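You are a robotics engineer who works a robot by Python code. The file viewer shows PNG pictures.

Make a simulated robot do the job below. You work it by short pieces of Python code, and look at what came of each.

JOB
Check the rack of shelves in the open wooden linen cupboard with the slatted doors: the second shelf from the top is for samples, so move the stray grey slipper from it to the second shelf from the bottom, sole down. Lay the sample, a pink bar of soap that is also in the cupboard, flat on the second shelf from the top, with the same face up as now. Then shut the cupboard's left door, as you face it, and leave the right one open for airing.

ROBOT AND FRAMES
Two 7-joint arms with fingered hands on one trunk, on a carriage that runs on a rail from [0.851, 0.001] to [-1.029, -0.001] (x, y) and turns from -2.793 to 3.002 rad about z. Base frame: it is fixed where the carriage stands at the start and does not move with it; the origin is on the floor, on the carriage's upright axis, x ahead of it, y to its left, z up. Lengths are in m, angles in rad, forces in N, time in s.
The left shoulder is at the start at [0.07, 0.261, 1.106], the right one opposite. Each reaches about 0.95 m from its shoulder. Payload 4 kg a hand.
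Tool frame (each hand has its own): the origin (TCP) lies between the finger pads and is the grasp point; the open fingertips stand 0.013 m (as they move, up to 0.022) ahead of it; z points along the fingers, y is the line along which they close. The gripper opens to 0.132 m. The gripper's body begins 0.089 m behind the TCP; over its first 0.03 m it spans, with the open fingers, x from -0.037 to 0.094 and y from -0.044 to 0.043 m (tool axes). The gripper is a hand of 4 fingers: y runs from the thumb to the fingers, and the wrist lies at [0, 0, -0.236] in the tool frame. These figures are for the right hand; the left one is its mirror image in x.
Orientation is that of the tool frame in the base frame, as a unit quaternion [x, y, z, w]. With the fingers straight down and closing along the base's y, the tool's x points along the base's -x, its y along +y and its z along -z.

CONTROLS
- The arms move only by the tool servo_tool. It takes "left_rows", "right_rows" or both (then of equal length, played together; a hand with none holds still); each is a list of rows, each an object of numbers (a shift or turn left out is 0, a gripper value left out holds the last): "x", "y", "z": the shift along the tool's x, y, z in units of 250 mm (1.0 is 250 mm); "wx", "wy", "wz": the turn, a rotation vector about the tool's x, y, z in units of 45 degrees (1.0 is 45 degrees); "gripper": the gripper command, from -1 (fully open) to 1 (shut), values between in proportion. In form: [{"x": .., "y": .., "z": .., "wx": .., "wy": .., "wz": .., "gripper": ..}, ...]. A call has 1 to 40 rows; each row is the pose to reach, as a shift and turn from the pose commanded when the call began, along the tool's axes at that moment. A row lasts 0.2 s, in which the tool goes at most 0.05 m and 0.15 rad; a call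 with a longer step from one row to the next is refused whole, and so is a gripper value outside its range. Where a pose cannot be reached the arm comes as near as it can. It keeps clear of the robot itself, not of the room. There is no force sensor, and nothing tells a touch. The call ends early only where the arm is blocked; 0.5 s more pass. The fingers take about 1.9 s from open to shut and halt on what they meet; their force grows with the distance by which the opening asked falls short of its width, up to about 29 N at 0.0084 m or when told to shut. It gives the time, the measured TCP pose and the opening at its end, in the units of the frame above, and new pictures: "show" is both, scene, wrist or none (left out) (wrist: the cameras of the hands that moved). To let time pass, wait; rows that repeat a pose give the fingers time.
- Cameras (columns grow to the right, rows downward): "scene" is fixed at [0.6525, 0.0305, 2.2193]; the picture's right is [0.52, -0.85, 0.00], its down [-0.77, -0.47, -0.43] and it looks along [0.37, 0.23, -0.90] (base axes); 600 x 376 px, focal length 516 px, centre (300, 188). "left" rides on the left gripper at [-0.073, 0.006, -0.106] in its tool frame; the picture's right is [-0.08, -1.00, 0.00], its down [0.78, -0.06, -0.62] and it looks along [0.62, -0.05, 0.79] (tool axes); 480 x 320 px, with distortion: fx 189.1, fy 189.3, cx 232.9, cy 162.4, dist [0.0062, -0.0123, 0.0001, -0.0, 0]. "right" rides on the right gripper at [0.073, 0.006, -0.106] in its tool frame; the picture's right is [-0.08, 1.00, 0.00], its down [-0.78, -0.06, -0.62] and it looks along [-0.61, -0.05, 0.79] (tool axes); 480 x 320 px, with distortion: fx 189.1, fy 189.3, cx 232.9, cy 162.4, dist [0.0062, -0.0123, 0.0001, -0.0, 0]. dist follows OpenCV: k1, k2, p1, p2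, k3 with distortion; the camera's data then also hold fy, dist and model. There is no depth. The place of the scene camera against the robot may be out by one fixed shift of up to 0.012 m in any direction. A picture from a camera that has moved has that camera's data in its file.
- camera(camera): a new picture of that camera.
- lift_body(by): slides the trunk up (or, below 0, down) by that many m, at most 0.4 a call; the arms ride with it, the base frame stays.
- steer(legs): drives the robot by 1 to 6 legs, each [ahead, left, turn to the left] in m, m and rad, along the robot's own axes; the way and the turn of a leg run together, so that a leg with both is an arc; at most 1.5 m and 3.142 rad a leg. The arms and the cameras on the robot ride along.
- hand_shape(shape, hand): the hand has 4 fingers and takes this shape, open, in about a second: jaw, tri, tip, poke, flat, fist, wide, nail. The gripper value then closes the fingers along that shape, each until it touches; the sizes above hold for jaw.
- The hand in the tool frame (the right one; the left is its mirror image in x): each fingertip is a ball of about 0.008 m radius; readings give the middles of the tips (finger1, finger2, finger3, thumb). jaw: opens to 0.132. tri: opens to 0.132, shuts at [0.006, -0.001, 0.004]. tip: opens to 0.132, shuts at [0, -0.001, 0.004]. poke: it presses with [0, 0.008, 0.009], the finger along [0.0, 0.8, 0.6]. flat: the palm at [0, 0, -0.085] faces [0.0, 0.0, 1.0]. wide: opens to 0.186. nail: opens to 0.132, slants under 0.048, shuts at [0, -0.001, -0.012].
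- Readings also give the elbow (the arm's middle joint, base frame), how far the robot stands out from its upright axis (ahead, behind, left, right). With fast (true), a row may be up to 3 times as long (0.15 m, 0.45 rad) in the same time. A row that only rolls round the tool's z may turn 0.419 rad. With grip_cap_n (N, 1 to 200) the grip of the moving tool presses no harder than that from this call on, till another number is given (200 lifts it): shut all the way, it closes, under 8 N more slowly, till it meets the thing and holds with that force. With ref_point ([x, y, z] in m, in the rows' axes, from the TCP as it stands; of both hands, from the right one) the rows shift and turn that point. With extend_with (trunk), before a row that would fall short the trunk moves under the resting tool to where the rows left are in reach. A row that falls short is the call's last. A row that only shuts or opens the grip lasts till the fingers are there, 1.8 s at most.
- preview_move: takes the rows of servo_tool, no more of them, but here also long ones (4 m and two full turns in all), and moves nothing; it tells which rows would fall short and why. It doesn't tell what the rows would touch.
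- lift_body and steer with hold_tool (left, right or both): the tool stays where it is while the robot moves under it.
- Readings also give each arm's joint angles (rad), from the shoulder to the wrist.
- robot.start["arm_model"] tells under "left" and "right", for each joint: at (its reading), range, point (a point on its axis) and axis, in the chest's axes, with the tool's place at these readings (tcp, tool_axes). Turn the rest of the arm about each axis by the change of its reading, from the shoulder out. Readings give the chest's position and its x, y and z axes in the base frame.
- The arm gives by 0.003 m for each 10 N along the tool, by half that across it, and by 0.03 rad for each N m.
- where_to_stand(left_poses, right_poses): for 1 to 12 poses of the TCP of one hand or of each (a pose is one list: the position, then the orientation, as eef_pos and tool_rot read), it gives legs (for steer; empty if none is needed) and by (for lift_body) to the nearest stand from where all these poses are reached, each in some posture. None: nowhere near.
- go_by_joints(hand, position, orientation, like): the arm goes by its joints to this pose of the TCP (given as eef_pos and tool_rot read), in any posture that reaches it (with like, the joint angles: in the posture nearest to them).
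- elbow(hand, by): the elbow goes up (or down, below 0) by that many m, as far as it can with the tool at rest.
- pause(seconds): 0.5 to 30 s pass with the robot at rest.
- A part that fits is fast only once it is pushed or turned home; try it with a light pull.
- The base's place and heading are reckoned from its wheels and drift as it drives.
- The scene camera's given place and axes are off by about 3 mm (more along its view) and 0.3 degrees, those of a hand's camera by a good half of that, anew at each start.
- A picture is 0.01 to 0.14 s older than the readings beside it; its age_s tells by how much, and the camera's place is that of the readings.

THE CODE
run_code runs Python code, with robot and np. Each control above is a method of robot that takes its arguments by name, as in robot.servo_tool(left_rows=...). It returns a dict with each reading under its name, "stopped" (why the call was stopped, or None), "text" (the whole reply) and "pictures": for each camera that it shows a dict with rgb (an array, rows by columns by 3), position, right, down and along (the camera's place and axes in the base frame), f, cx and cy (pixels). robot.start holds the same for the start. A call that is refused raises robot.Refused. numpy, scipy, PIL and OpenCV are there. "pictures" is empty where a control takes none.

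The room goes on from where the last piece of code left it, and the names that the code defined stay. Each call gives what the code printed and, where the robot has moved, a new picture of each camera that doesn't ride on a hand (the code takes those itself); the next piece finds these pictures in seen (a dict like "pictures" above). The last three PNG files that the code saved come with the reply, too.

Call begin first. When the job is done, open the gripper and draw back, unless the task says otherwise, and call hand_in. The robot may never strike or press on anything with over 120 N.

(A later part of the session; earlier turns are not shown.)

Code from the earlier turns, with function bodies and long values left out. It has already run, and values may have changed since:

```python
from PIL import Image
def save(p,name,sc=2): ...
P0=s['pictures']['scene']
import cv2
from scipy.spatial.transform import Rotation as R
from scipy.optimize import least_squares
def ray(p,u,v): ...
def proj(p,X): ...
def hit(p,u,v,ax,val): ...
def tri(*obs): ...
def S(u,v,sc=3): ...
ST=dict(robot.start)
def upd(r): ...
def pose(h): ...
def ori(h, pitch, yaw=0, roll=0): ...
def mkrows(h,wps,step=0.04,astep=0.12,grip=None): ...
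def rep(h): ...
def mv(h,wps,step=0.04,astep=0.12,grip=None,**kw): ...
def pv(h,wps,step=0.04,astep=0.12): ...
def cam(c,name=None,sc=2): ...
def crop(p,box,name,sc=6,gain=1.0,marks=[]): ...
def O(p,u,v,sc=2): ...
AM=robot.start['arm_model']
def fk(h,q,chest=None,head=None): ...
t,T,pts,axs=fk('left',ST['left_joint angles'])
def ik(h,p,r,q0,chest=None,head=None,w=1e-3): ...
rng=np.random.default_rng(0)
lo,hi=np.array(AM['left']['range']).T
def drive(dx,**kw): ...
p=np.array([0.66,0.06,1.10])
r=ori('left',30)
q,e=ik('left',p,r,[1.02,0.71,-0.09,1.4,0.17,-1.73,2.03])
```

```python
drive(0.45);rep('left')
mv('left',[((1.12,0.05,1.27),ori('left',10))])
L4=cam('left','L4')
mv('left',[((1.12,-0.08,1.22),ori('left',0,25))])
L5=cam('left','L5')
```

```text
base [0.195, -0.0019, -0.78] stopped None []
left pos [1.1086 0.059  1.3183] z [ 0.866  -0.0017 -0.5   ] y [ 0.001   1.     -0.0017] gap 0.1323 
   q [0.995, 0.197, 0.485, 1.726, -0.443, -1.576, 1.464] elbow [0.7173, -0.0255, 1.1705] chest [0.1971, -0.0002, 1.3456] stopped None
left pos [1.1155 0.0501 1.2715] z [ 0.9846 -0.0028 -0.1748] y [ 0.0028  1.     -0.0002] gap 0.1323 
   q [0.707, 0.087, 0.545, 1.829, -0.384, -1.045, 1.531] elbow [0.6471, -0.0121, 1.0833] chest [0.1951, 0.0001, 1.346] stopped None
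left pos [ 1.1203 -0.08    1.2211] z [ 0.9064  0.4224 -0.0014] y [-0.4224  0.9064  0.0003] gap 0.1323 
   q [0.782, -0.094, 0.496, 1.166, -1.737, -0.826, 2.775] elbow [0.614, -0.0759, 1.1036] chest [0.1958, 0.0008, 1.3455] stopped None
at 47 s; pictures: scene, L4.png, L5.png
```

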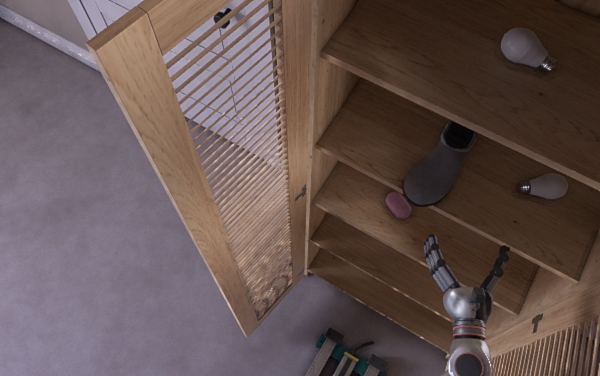

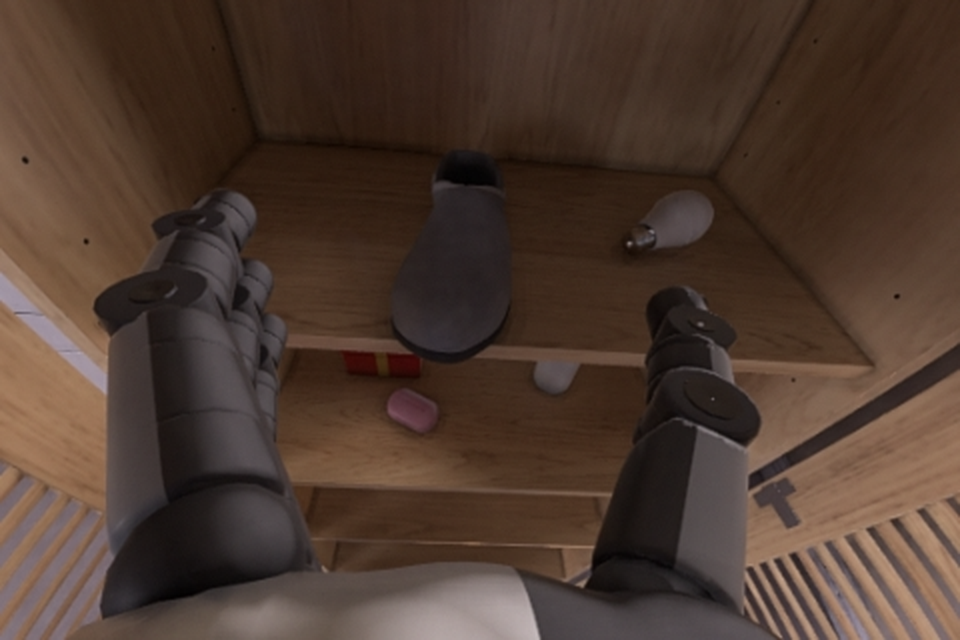

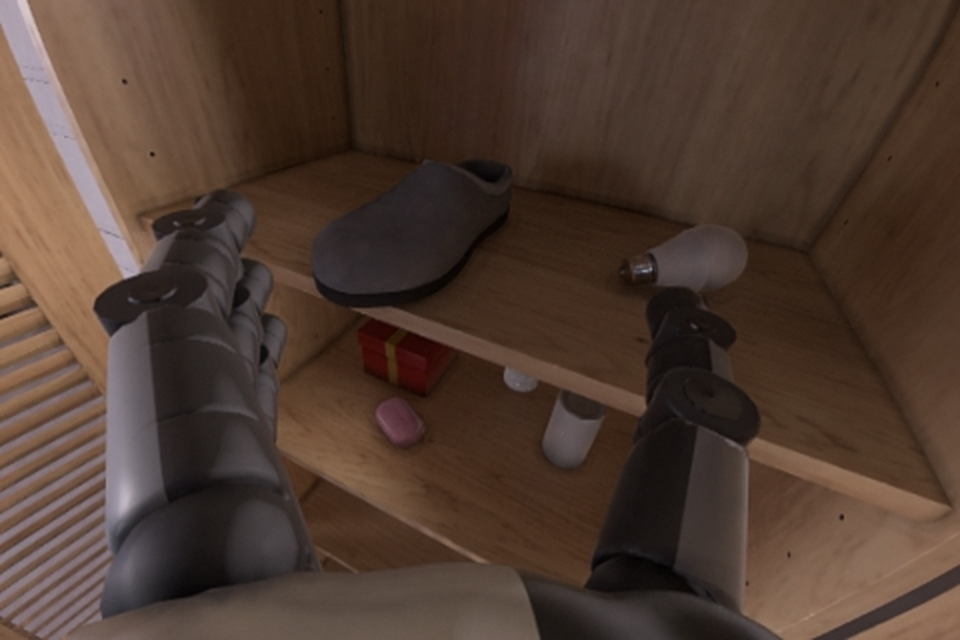

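```python
mv('left',[((1.13,0.17,1.22),ori('left',0,-20))])
L6=cam('left','L6')
mv('left',[((1.18,0.05,1.26),ori('left',15,0)),((1.29,0.05,1.26),ori('left',25,0))]) if False else None
mv('left',[((1.16,0.05,1.27),ori('left',20,0))])
L7=cam('left','L7')
print('2R',tri(O(L4,873,366),O(L5,951,508)),'backL',tri(O(L4,258,140),O(L5,353,149)),'backR',tri(O(L4,714,176),O(L5,808,250)))
def rect(p,z,xr,yr,res=0.0005,gain=1.8):
    xs=np.arange(xr[1],xr[0],-res);ys=np.arange(yr[1],yr[0],-res)
    G=np.stack(np.meshgrid(xs,ys,indexing='ij'),-1);X=np.concatenate([G,np.full(G.shape[:2]+(1,),z)],-1).reshape(-1,3)
    uv=proj(p,X).T.reshape(len(xs),len(ys),2).astype(np.float32)
    a=np.clip(cv2.remap(p['rgb'],uv[...,0],uv[...,1],cv2.INTER_CUBIC).astype(float)*gain,0,255).astype(np.uint8)
    for x in np.arange(np.ceil(xr[0]/.05)*.05,xr[1],.05):
        i=int((xr[1]-x)/res);cv2.line(a,(0,i),(a.shape[1],i),(0,200,0),1);cv2.putText(a,'%.2f'%x,(2,i-3),0,.45,(255,255,0))
    for y in np.arange(np.ceil(yr[0]/.05)*.05,yr[1],.05):
        j=int((yr[1]-y)/res);cv2.line(a,(j,0),(j,a.shape[0]),(0,200,0),1);cv2.putText(a,'%.2f'%y,(j+2,12),0,.45,(255,255,0))
    return a
Image.fromarray(np.hstack([rect(p,1.125,(1.17,1.54),(-0.06,0.14)) for p in(L7,L5,L6,P0)])).save('rect.png')
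```

```text
left pos [1.1327 0.1715 1.2183] z [ 0.9389 -0.3441  0.0053] y [0.344  0.939  0.0024] gap 0.1323 
   q [-0.03, 0.651, 0.627, 1.82, 0.496, -0.543, 1.689] elbow [0.6105, 0.2952, 1.0589] chest [0.1953, 0.0001, 1.345] stopped None
left pos [1.1592 0.0488 1.2712] z [ 0.9394  0.     -0.3427] y [0. 1. 0.] gap 0.1323 
   q [0.632, 0.541, 0.176, 1.662, -0.166, -1.283, 2.018] elbow [0.718, 0.1273, 1.107] chest [0.1948, 0.0011, 1.3471] stopped None
2R (array([ 1.229 , -0.3355,  1.1118]), array([0.0001, 0.0001])) backL (array([1.575 , 0.3367, 1.1172]), array([0.0001, 0.0001])) backR (array([ 1.5691, -0.3287,  1.12  ]), array([0.0003, 0.0003]))
at 51 s; pictures: scene, L6.png, L7.png, rect.png
```

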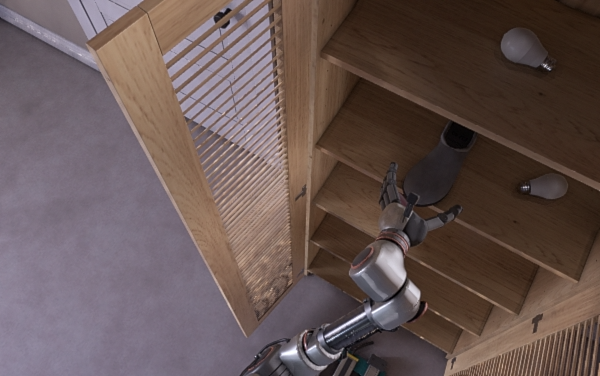

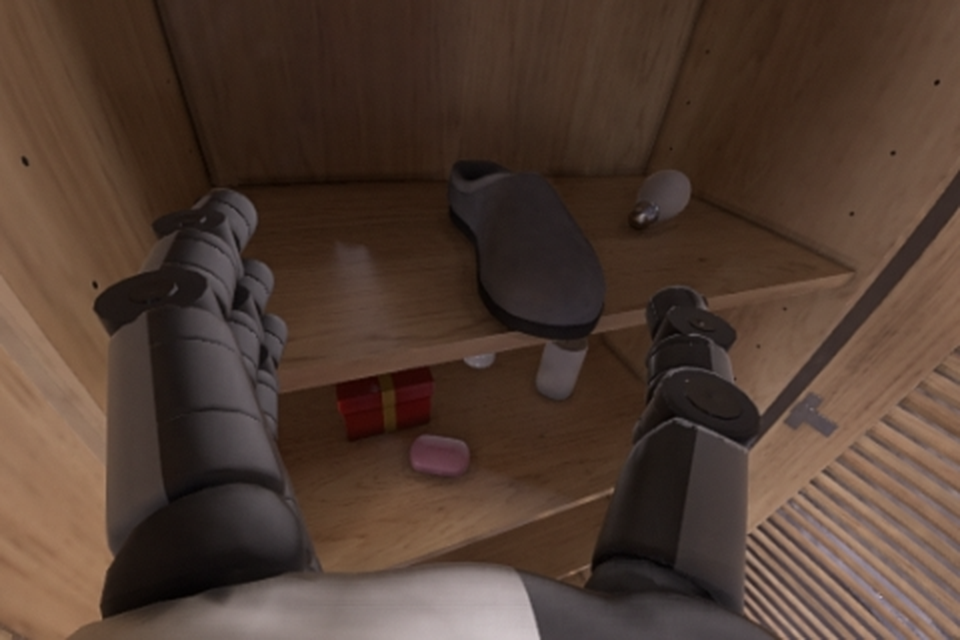

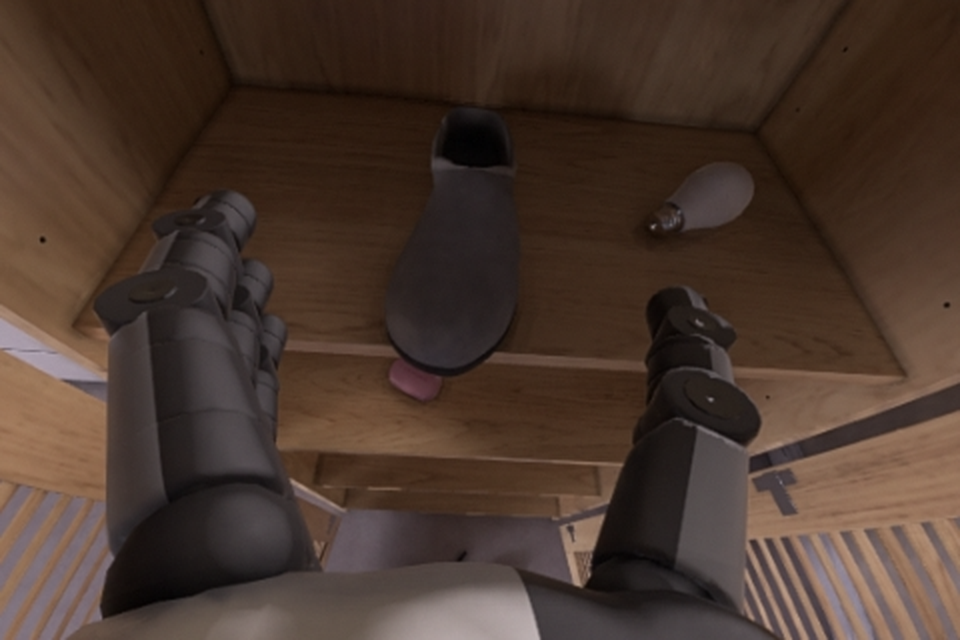

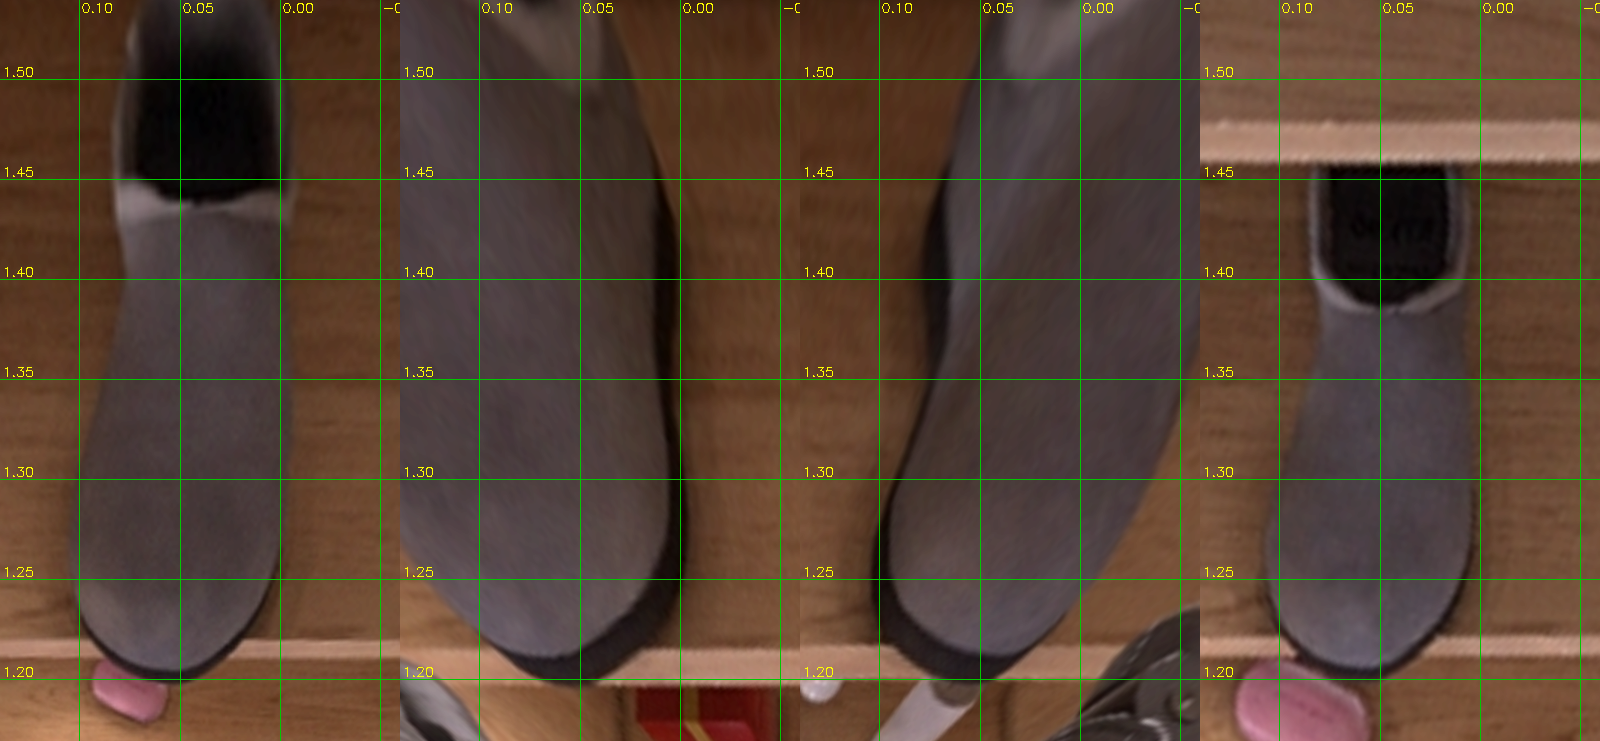

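```python
RG=ori('left',48,-5)
mv('left',[((1.02,0.06,1.25),RG)])
drive(0.15);rep('left')
G=np.array([1.332,0.042,1.156])
mv('left',[(G+[-0.06,0.005,0.07],RG)],step=0.03)
L8=cam('left','L8')
Image.fromarray(np.hstack([rect(p,1.125,(1.17,1.54),(-0.06,0.14)) for p in(L8,L7)])).save('rect.png')
```

```text
left pos [1.0194 0.0583 1.2489] z [ 0.6652 -0.0559 -0.7446] y [ 0.0835  0.9965 -0.0001] gap 0.1323 
   q [0.895, 0.202, 0.466, 1.899, -0.379, -2.0, 1.426] elbow [0.7043, -0.012, 1.1428] chest [0.1952, 0.0007, 1.347] stopped None
base [0.3442, 0.0029, -0.779] stopped None []
left pos [1.1722 0.0589 1.2488] z [ 0.6651 -0.0566 -0.7446] y [0.0854 0.9963 0.0006] gap 0.1323 
   q [0.897, 0.202, 0.464, 1.897, -0.379, -2.0, 1.426] elbow [0.8562, -0.0121, 1.145] chest [0.3468, 0.0007, 1.346] stopped None
left pos [1.2704 0.0454 1.2264] z [ 0.6637 -0.0565 -0.7458] y [0.0854 0.9963 0.0005] gap 0.1323 
   q [0.995, 0.246, 0.515, 1.515, -0.365, -1.717, 1.461] elbow [0.8794, -0.0081, 1.1744] chest [0.3467, 0.0005, 1.3463] stopped None
at 57 s; pictures: scene, L8.png, rect.png
```

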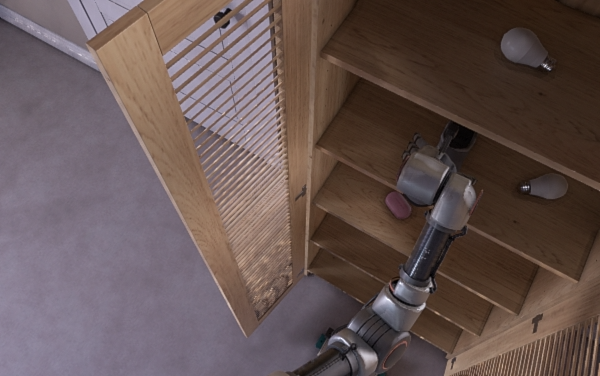

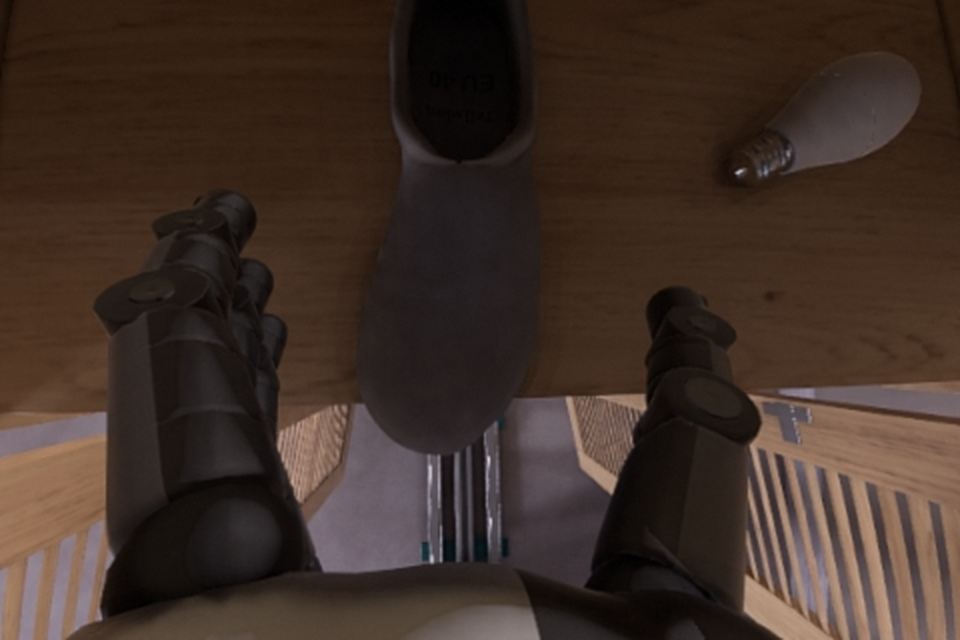

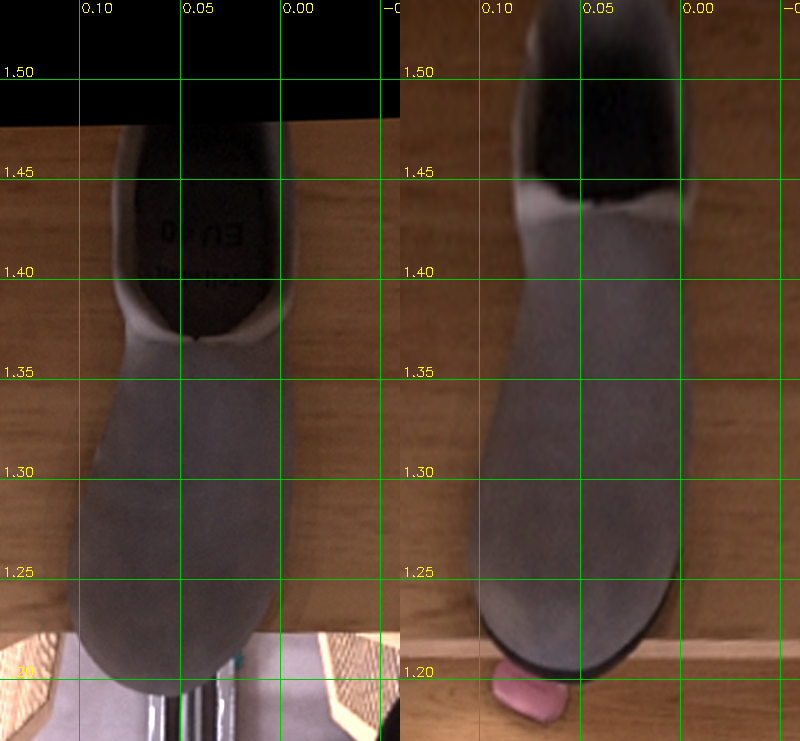

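```python
print('instep',tri(O(L8,459,160),O(L7,475,166),O(L4,469,186)))
mv('left',[(G+[-0.02,0.001,0.025],RG),(G,RG)],step=0.015)
L9=cam('left','L9')
```

```text
instep (array([1.3335, 0.0432, 1.2   ]), array([0.0022, 0.0017, 0.0005]))
left pos [1.3338 0.0417 1.1577] z [ 0.671  -0.0605 -0.739 ] y [ 0.0868  0.9962 -0.0028] gap 0.1323 
   q [0.969, 0.298, 0.543, 1.239, -0.309, -1.442, 1.522] elbow [0.8848, 0.0108, 1.168] chest [0.345, 0.0007, 1.3461] stopped None
at 60 s; pictures: scene, L9.png
```

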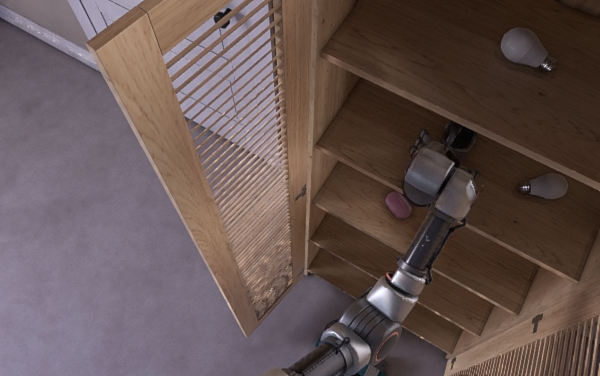

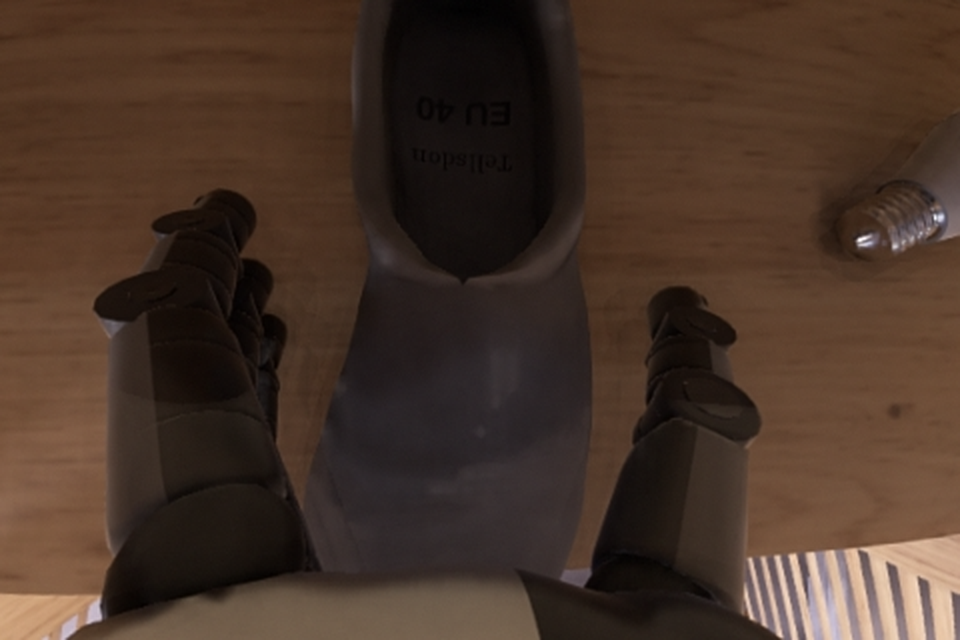

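```python
def grip(h,g,n=2,**kw):
    r=upd(robot.servo_tool(**{h+'_rows':[dict(gripper=g)]*n},**kw));rep(h);print('  tips',ST[h+'_fingertips']);return r
grip('left',1.0,3,grip_cap_n=22)
L10=cam('left','L10')
p,r=pose('left');PG=p.copy();RGm=r
mv('left',[(p+[0,0,0.02],RG)],step=0.008);print(ST['left_fingertips'])
L11=cam('left','L11')
```

```text
left pos [1.3338 0.0418 1.158 ] z [ 0.6709 -0.0624 -0.7389] y [ 0.0875  0.9962 -0.0047] gap 0.0617 
   q [0.969, 0.298, 0.543, 1.241, -0.309, -1.442, 1.524] elbow [0.8848, 0.0108, 1.168] chest [0.345, 0.0005, 1.3461] stopped None
  tips [[-0.0235, 0.0357, 0.005], [0.0001, 0.0337, 0.0053], [0.0231, 0.0411, 0.005], [0.0005, -0.0435, 0.0033]]
left pos [1.333  0.0426 1.1783] z [ 0.6687 -0.0523 -0.7417] y [0.0821 0.9966 0.0038] gap 0.0458 
   q [1.005, 0.309, 0.527, 1.234, -0.321, -1.477, 1.518] elbow [0.8891, 0.009, 1.1827] chest [0.3452, 0.0006, 1.3461] stopped None
[[-0.0224, 0.0271, 0.0048], [-0.0006, 0.0256, 0.0054], [0.0236, 0.029, 0.0046], [0.0002, -0.034, 0.0028]]
at 65 s; pictures: scene, L10.png, L11.png
```

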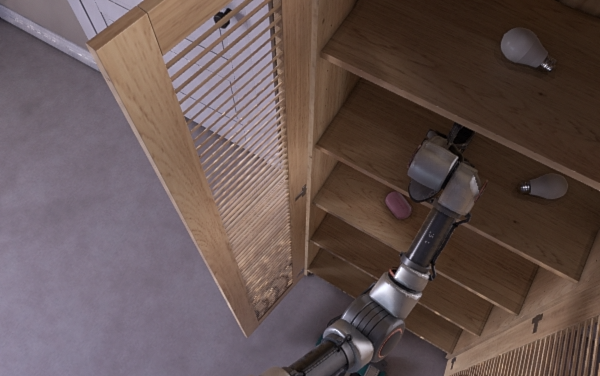

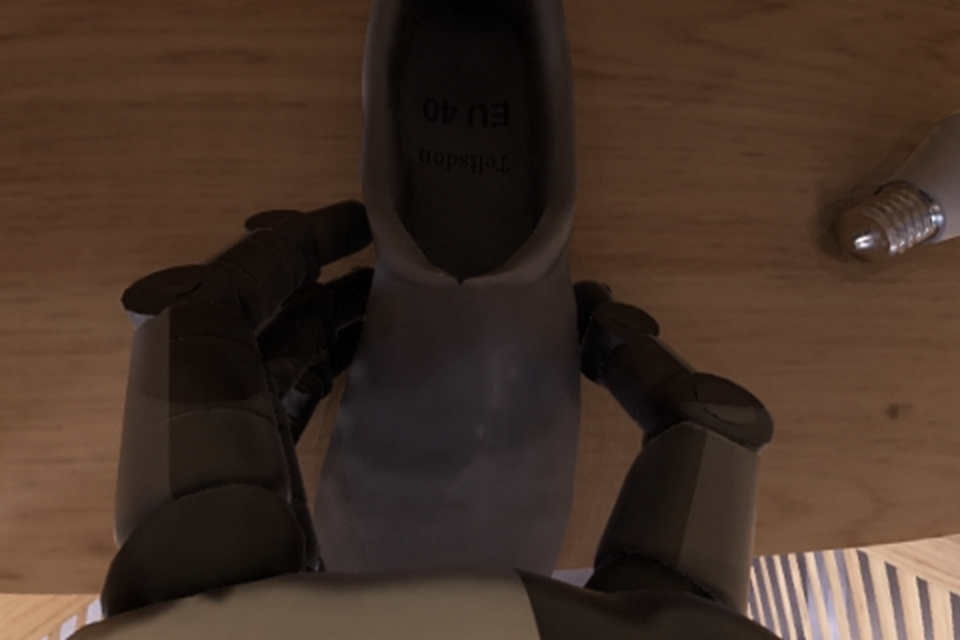

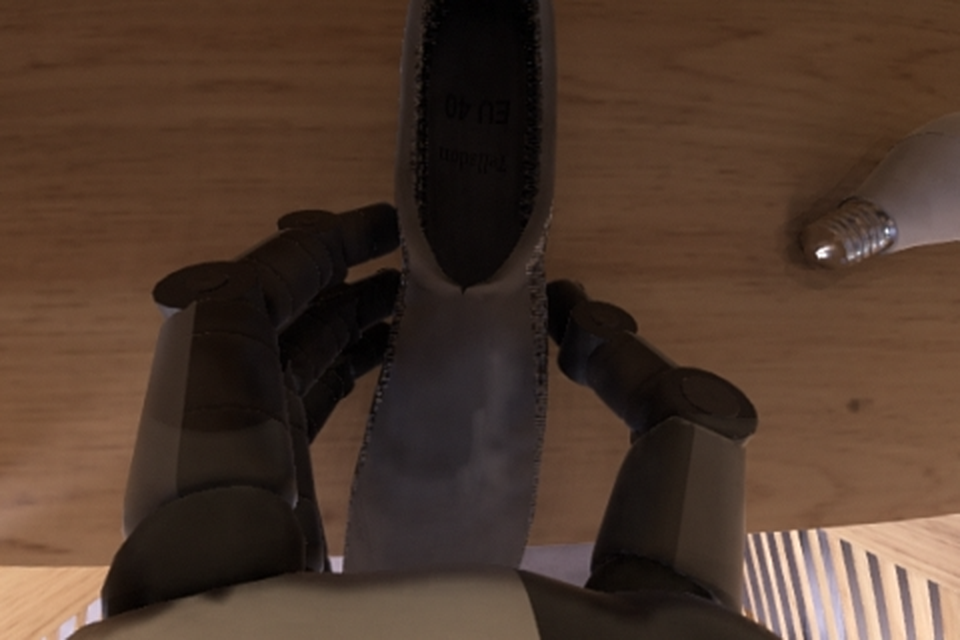

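```python
grip('left',1.0,3,grip_cap_n=12)
upd(robot.pause(seconds=1.5));rep('left')
L12=cam('left','L12')
```

```text
left pos [1.333  0.0426 1.1781] z [ 0.6687 -0.0523 -0.7417] y [0.0821 0.9966 0.0038] gap 0.04 
   q [1.005, 0.309, 0.527, 1.234, -0.321, -1.477, 1.517] elbow [0.8891, 0.009, 1.1827] chest [0.3451, 0.0006, 1.3461] stopped None
  tips [[-0.0234, 0.0242, 0.0049], [0.0002, 0.022, 0.0051], [0.023, 0.0266, 0.0047], [-0.0002, -0.0314, 0.0033]]
left pos [1.333  0.0426 1.1781] z [ 0.6687 -0.0523 -0.7417] y [0.0821 0.9966 0.0038] gap 0.04 
   q [1.005, 0.309, 0.527, 1.234, -0.321, -1.477, 1.517] elbow [0.8891, 0.009, 1.1827] chest [0.3451, 0.0006, 1.3461] stopped None
at 67 s; pictures: scene, L12.png
```

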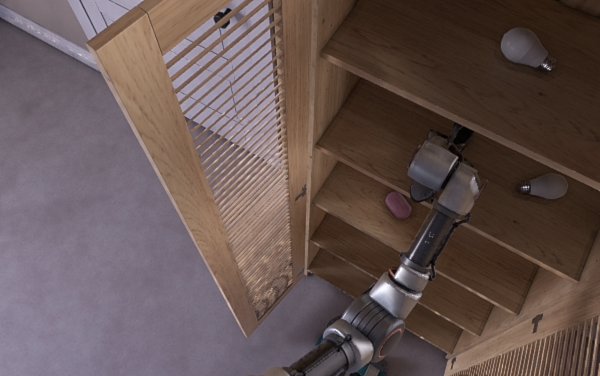

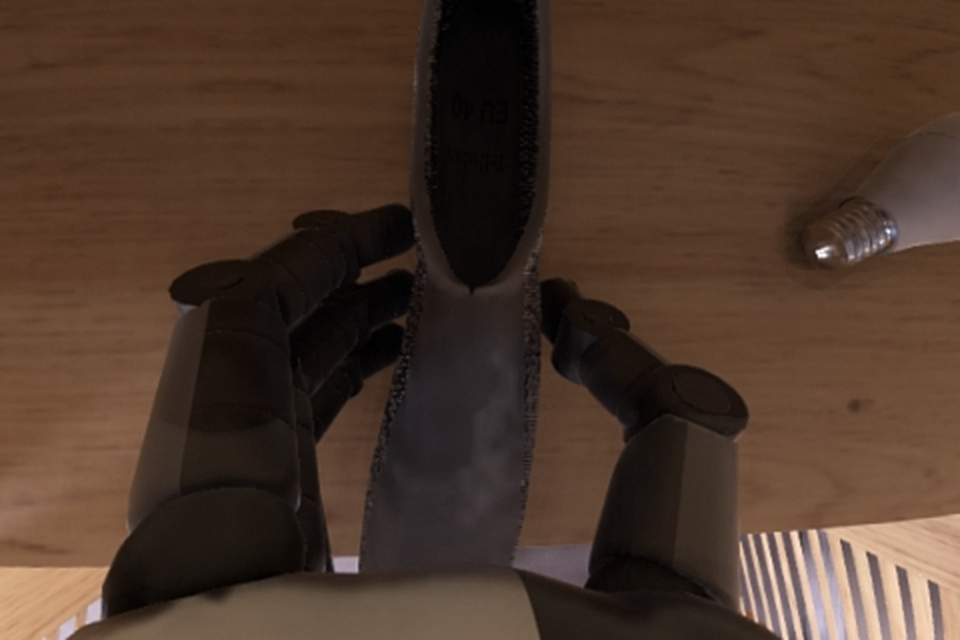

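```python
mv('left',[((1.30,0.042,1.19),RG)],step=0.015)
drive(-0.31);rep('left')
L13=cam('left','L13')
```

```text
left pos [1.2979 0.0424 1.19  ] z [ 0.6645 -0.0643 -0.7445] y [ 0.0931  0.9957 -0.0029] gap 0.04 
   q [0.965, 0.267, 0.531, 1.401, -0.325, -1.593, 1.489] elbow [0.8776, 0.0006, 1.166] chest [0.3463, 0.0009, 1.3454] stopped None
base [0.0333, 0.0002, -0.788] stopped None []
left pos [0.9863 0.0381 1.1924] z [ 0.6641 -0.0683 -0.7445] y [ 0.0994  0.995  -0.0026] gap 0.0401 
   q [0.967, 0.267, 0.531, 1.4, -0.325, -1.595, 1.489] elbow [0.5669, -0.0036, 1.1673] chest [0.0339, -0.0013, 1.3456] stopped None
at 71 s; pictures: scene, L13.png
```

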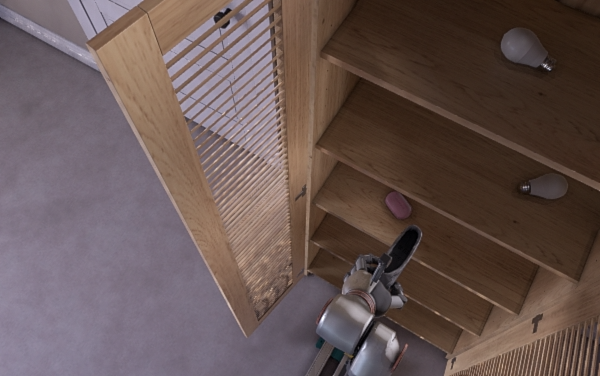

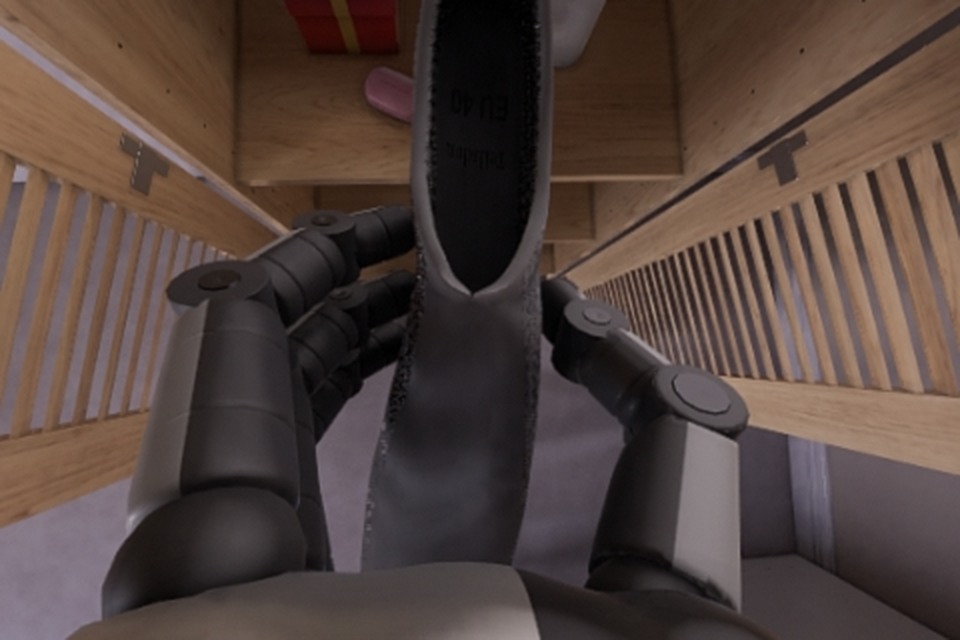

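```python
print('heel',hit(seen['scene'],416,227,2,1.21))
upd(robot.lift_body(by=-0.35));rep('left')
upd(robot.lift_body(by=-0.333));rep('left');rep('right')
L14=cam('left','L14')
save(robot.camera(camera='right')['pictures']['right'],'R.png')
```

```text
heel [1.1142 0.0291 1.21  ]
left pos [0.9878 0.0383 0.842 ] z [ 0.6626 -0.0701 -0.7457] y [ 0.1001  0.995  -0.0046] gap 0.0401 
   q [0.965, 0.267, 0.532, 1.4, -0.325, -1.593, 1.489] elbow [0.569, -0.0019, 0.818] chest [0.0343, 0.0008, 0.9962] stopped None
left pos [0.9886 0.0386 0.5076] z [ 0.6626 -0.0701 -0.7457] y [ 0.1001  0.995  -0.0046] gap 0.0394 
   q [0.963, 0.269, 0.529, 1.4, -0.321, -1.593, 1.492] elbow [0.5665, -0.0039, 0.4835] chest [0.0362, -0.0006, 0.6645] stopped None
right pos [ 0.0994 -0.4476  0.8144] z [ 0.0008  0.0018 -1.    ] y [0.7075 0.7068 0.0018] gap 0.1319 
   q [2.683, 0.843, -1.946, 1.674, -0.798, 1.979, 2.426] elbow [-0.1928, -0.5117, 0.9009] chest [0.0362, -0.0006, 0.6645] stopped None
at 80 s; pictures: scene, L14.png, R.png
```

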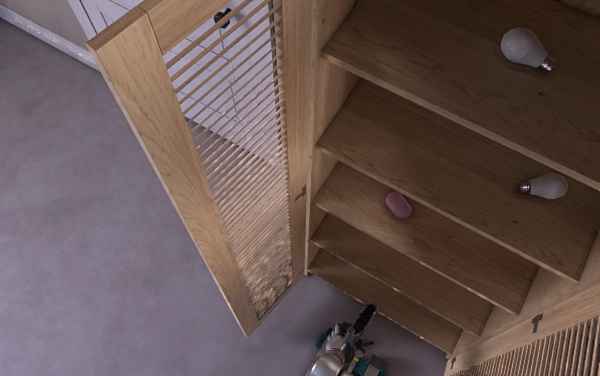

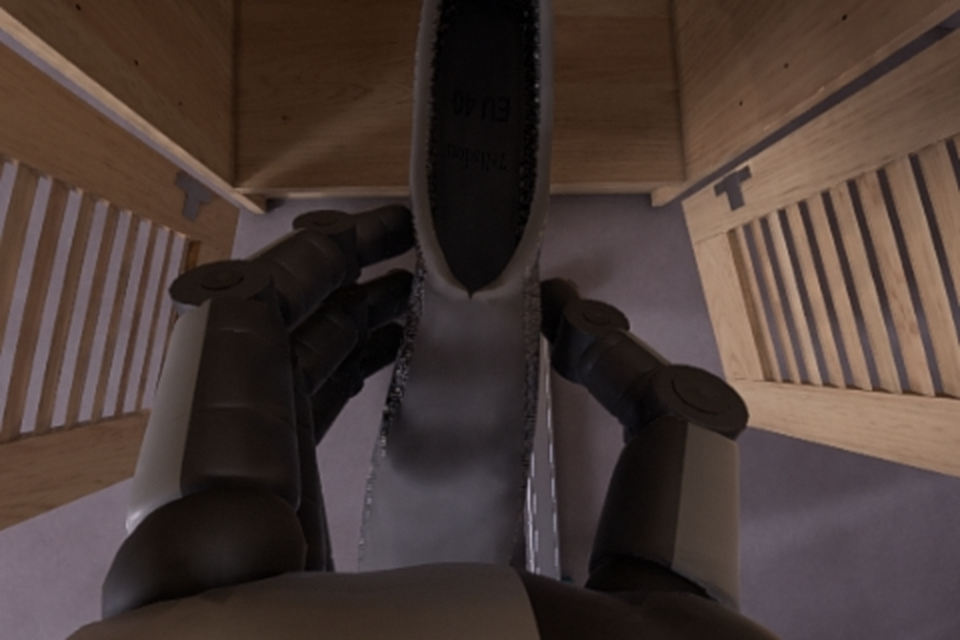

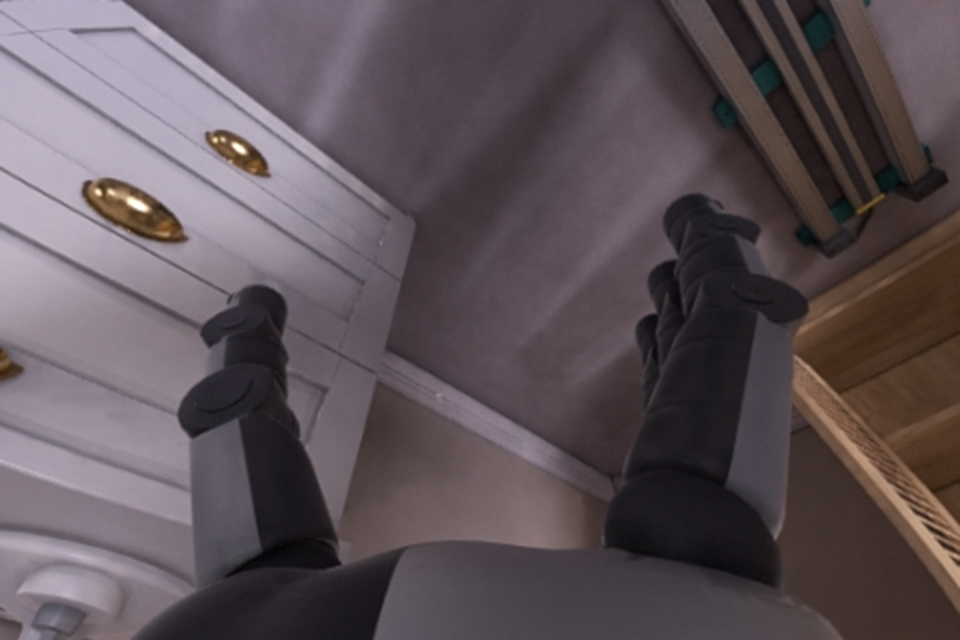

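```python
drive(0.31);rep('left')
L15=cam('left','L15')
print('edge',hit(L15,10,283,2,0.435))
```

```text
base [0.3427, 0.0006, -0.782] stopped None []
left pos [1.2971 0.0403 0.5067] z [ 0.6645 -0.0643 -0.7445] y [ 0.0931  0.9957 -0.0029] gap 0.0394 
   q [0.963, 0.269, 0.531, 1.4, -0.321, -1.592, 1.492] elbow [0.8728, 0.0003, 0.4803] chest [0.3454, 0.0005, 0.6633] stopped None
edge [1.1831 0.2614 0.435 ]
at 82 s; pictures: scene, L15.png
```

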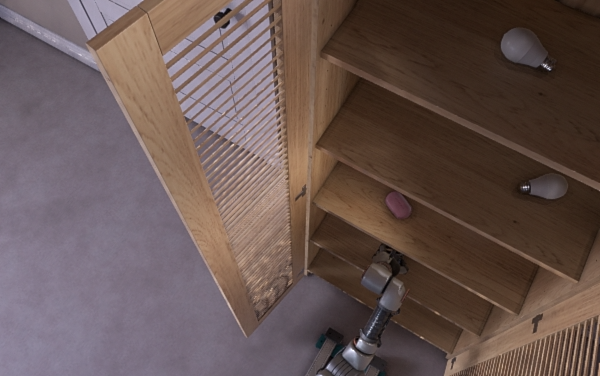

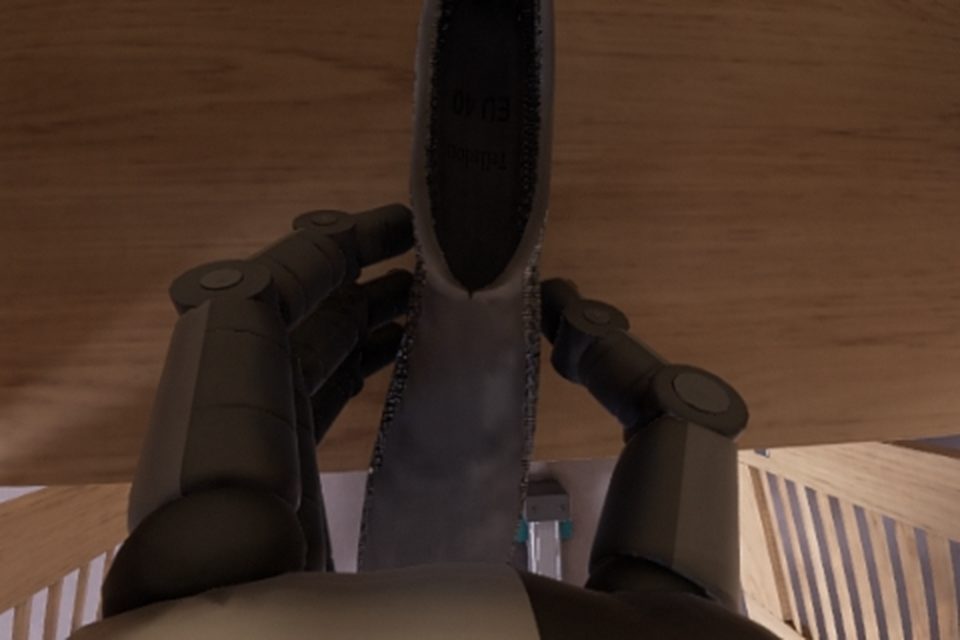

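```python
print('edge',hit(*O(L15,20,484),2,0.435),hit(*O(L15,800,445),2,0.435))
mv('left',[((1.34,0.04,0.497),RG),((1.378,0.04,0.49),RG)],step=0.015)
mv('left',[((1.378,0.04,0.4755),RG)],step=0.005)
L16=cam('left','L16')
```

```text
edge [1.2236 0.2608 0.435 ] [ 1.2229 -0.1435  0.435 ]
left pos [1.3778 0.0403 0.4898] z [ 0.6665 -0.0566 -0.7433] y [0.0853 0.9964 0.0006] gap 0.0392 
   q [1.1, 0.396, 0.469, 0.956, -0.288, -1.33, 1.573] elbow [0.9122, 0.0225, 0.5345] chest [0.3459, 0.0006, 0.6633] stopped None
left pos [1.3802 0.0394 0.4785] z [ 0.6658 -0.065  -0.7433] y [ 0.0949  0.9955 -0.0021] gap 0.0391 
   q [1.082, 0.393, 0.48, 0.958, -0.278, -1.314, 1.566] elbow [0.912, 0.0287, 0.53] chest [0.3456, 0.0006, 0.6634] stopped None
at 86 s; pictures: scene, L16.png
```

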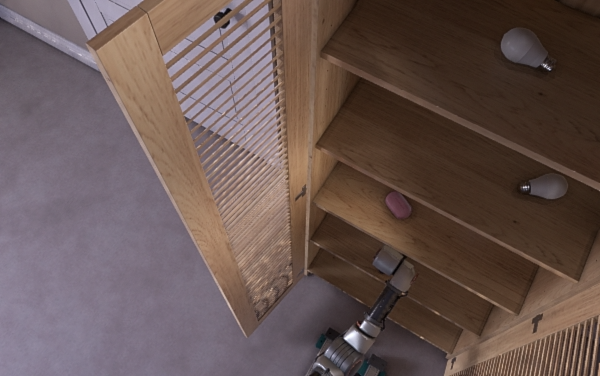

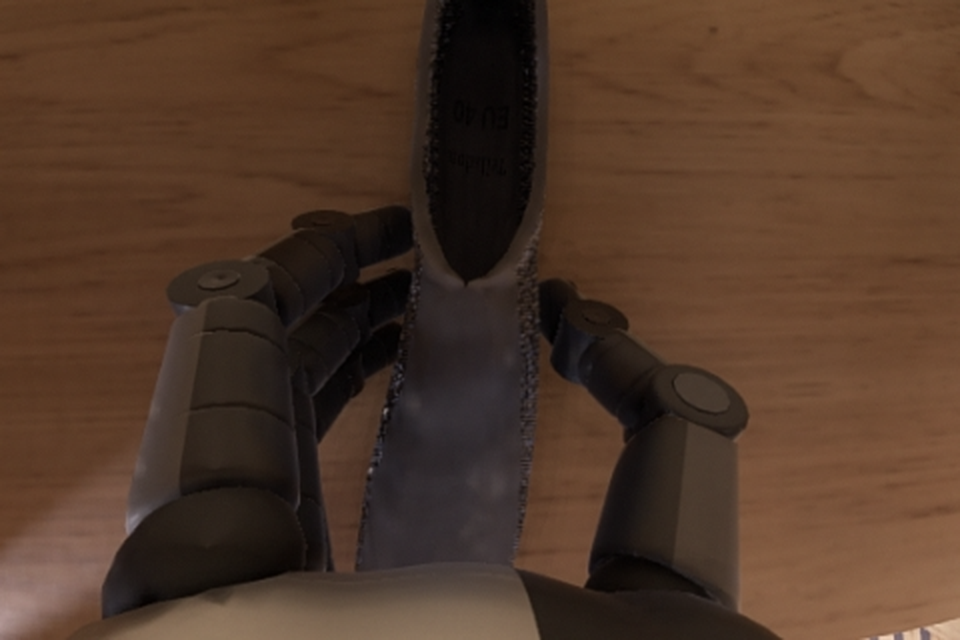

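```python
p,r=pose('left')
mv('left',[(p+[0,0,-0.002],r)])
rows=[dict(gripper=float(g)) for g in np.linspace(0.3,-1,8)]
upd(robot.servo_tool(left_rows=rows));rep('left')
L17=cam('left','L17')
p,r=pose('left')
mv('left',[(p+[-0.03,0.002,0.03],r),(p+[-0.10,0.005,0.075],r),((1.15,0.05,0.57),ori('left',18))],step=0.025)
L18=cam('left','L18')
```

```text
left pos [1.38   0.0392 0.478 ] z [ 0.6681 -0.0623 -0.7414] y [ 0.0875  0.9961 -0.0048] gap 0.0391 
   q [1.079, 0.391, 0.482, 0.962, -0.279, -1.311, 1.571] elbow [0.9091, 0.0263, 0.5311] chest [0.3454, 0.0006, 0.6634] stopped None
left pos [1.379  0.0404 0.4741] z [ 0.6681 -0.0607 -0.7416] y [0.0917 0.9958 0.0011] gap 0.1315 
   q [1.073, 0.391, 0.482, 0.96, -0.279, -1.309, 1.569] elbow [0.9098, 0.0274, 0.5277] chest [0.3458, 0.0006, 0.6633] stopped None
left pos [1.1484 0.0506 0.5708] z [ 0.9503 -0.0053 -0.3113] y [ 0.0031  1.     -0.0076] gap 0.1313 
   q [0.595, -0.03, 0.475, 2.197, -0.457, -1.4, 1.492] elbow [0.7464, -0.0268, 0.3735] chest [0.3458, 0.0006, 0.6633] stopped None
at 94 s; pictures: scene, L17.png, L18.png
```

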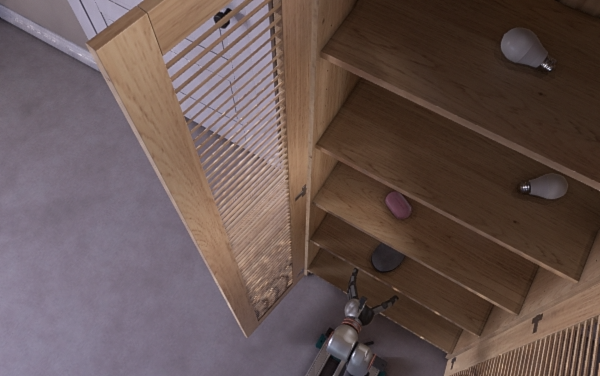

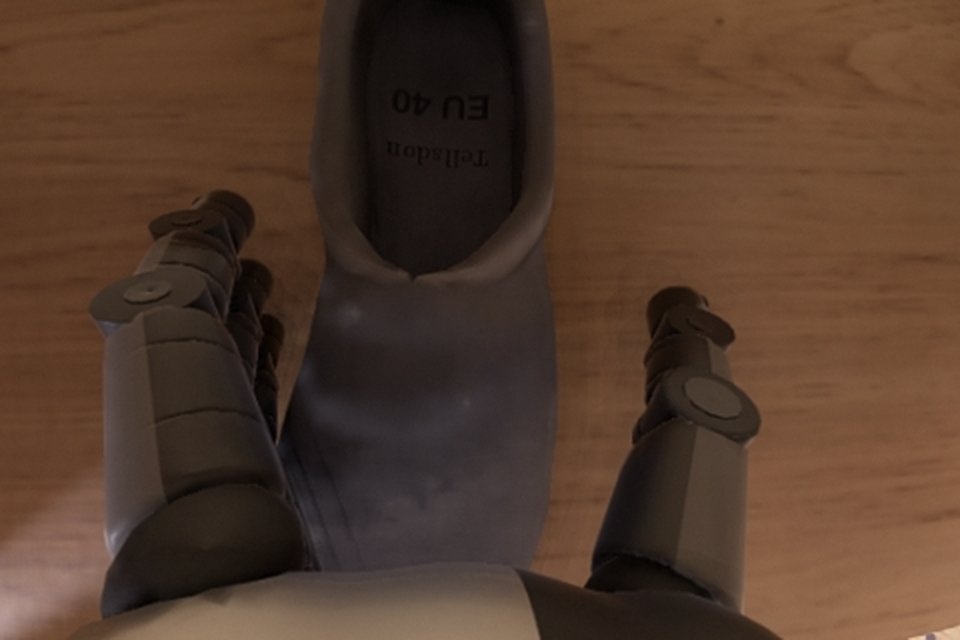

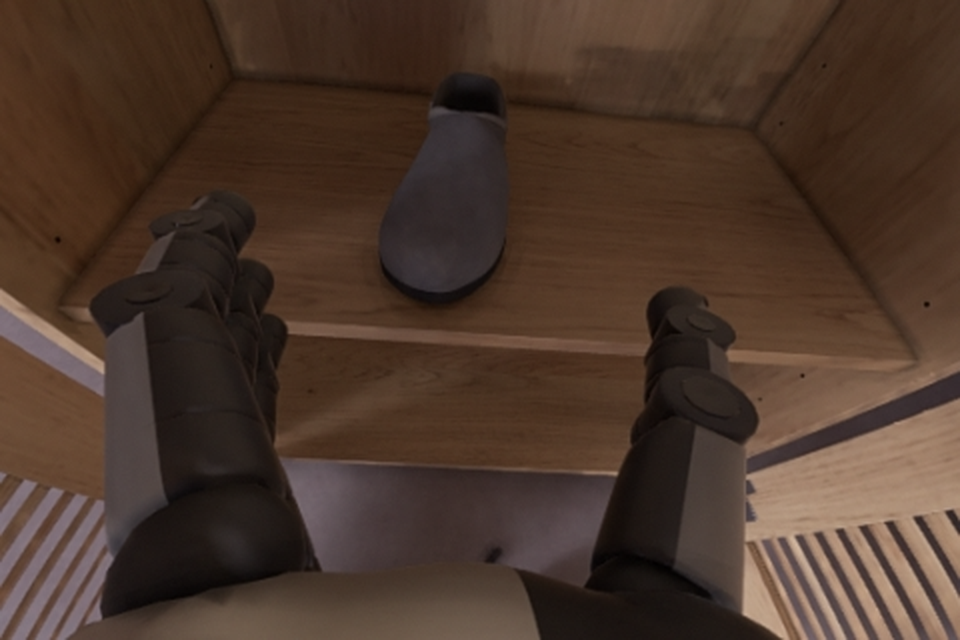

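```python
upd(robot.lift_body(by=0.36));rep('left')
mv('left',[((1.20,0.10,0.88),ori('left',5))],step=0.03)
M1=cam('left','M1')
mv('left',[((1.31,0.10,0.88),ori('left',30))],step=0.03)
M2=cam('left','M2')
Image.fromarray(np.hstack([rect(p,0.795,(1.26,1.46),(0.02,0.2),res=0.0003) for p in(M1,M2,seen['scene'])])).save('rect.png')
```

```text
left pos [1.1493 0.0506 0.9297] z [ 0.9498 -0.0037 -0.3129] y [ 0.0019  1.     -0.006 ] gap 0.1313 
   q [0.602, -0.028, 0.473, 2.196, -0.459, -1.405, 1.491] elbow [0.7485, -0.0262, 0.7291] chest [0.3456, 0.0005, 1.0218] stopped None
left pos [1.2    0.1006 0.8815] z [ 0.996   0.0057 -0.089 ] y [-0.0057  1.      0.0003] gap 0.1313 
   q [0.398, 0.009, 0.63, 2.059, -0.271, -0.885, 1.534] elbow [0.7161, 0.0318, 0.6924] chest [0.3445, 0.0002, 1.0237] stopped None
left pos [1.3103 0.0987 0.8808] z [ 0.8696 -0.0013 -0.4937] y [0.0042 1.     0.0047] gap 0.1313 
   q [0.775, 0.272, 0.585, 1.593, -0.279, -1.299, 1.527] elbow [0.8496, 0.0298, 0.788] chest [0.3444, 0.0001, 1.0236] stopped None
at 101 s; pictures: scene, M1.png, M2.png, rect.png
```

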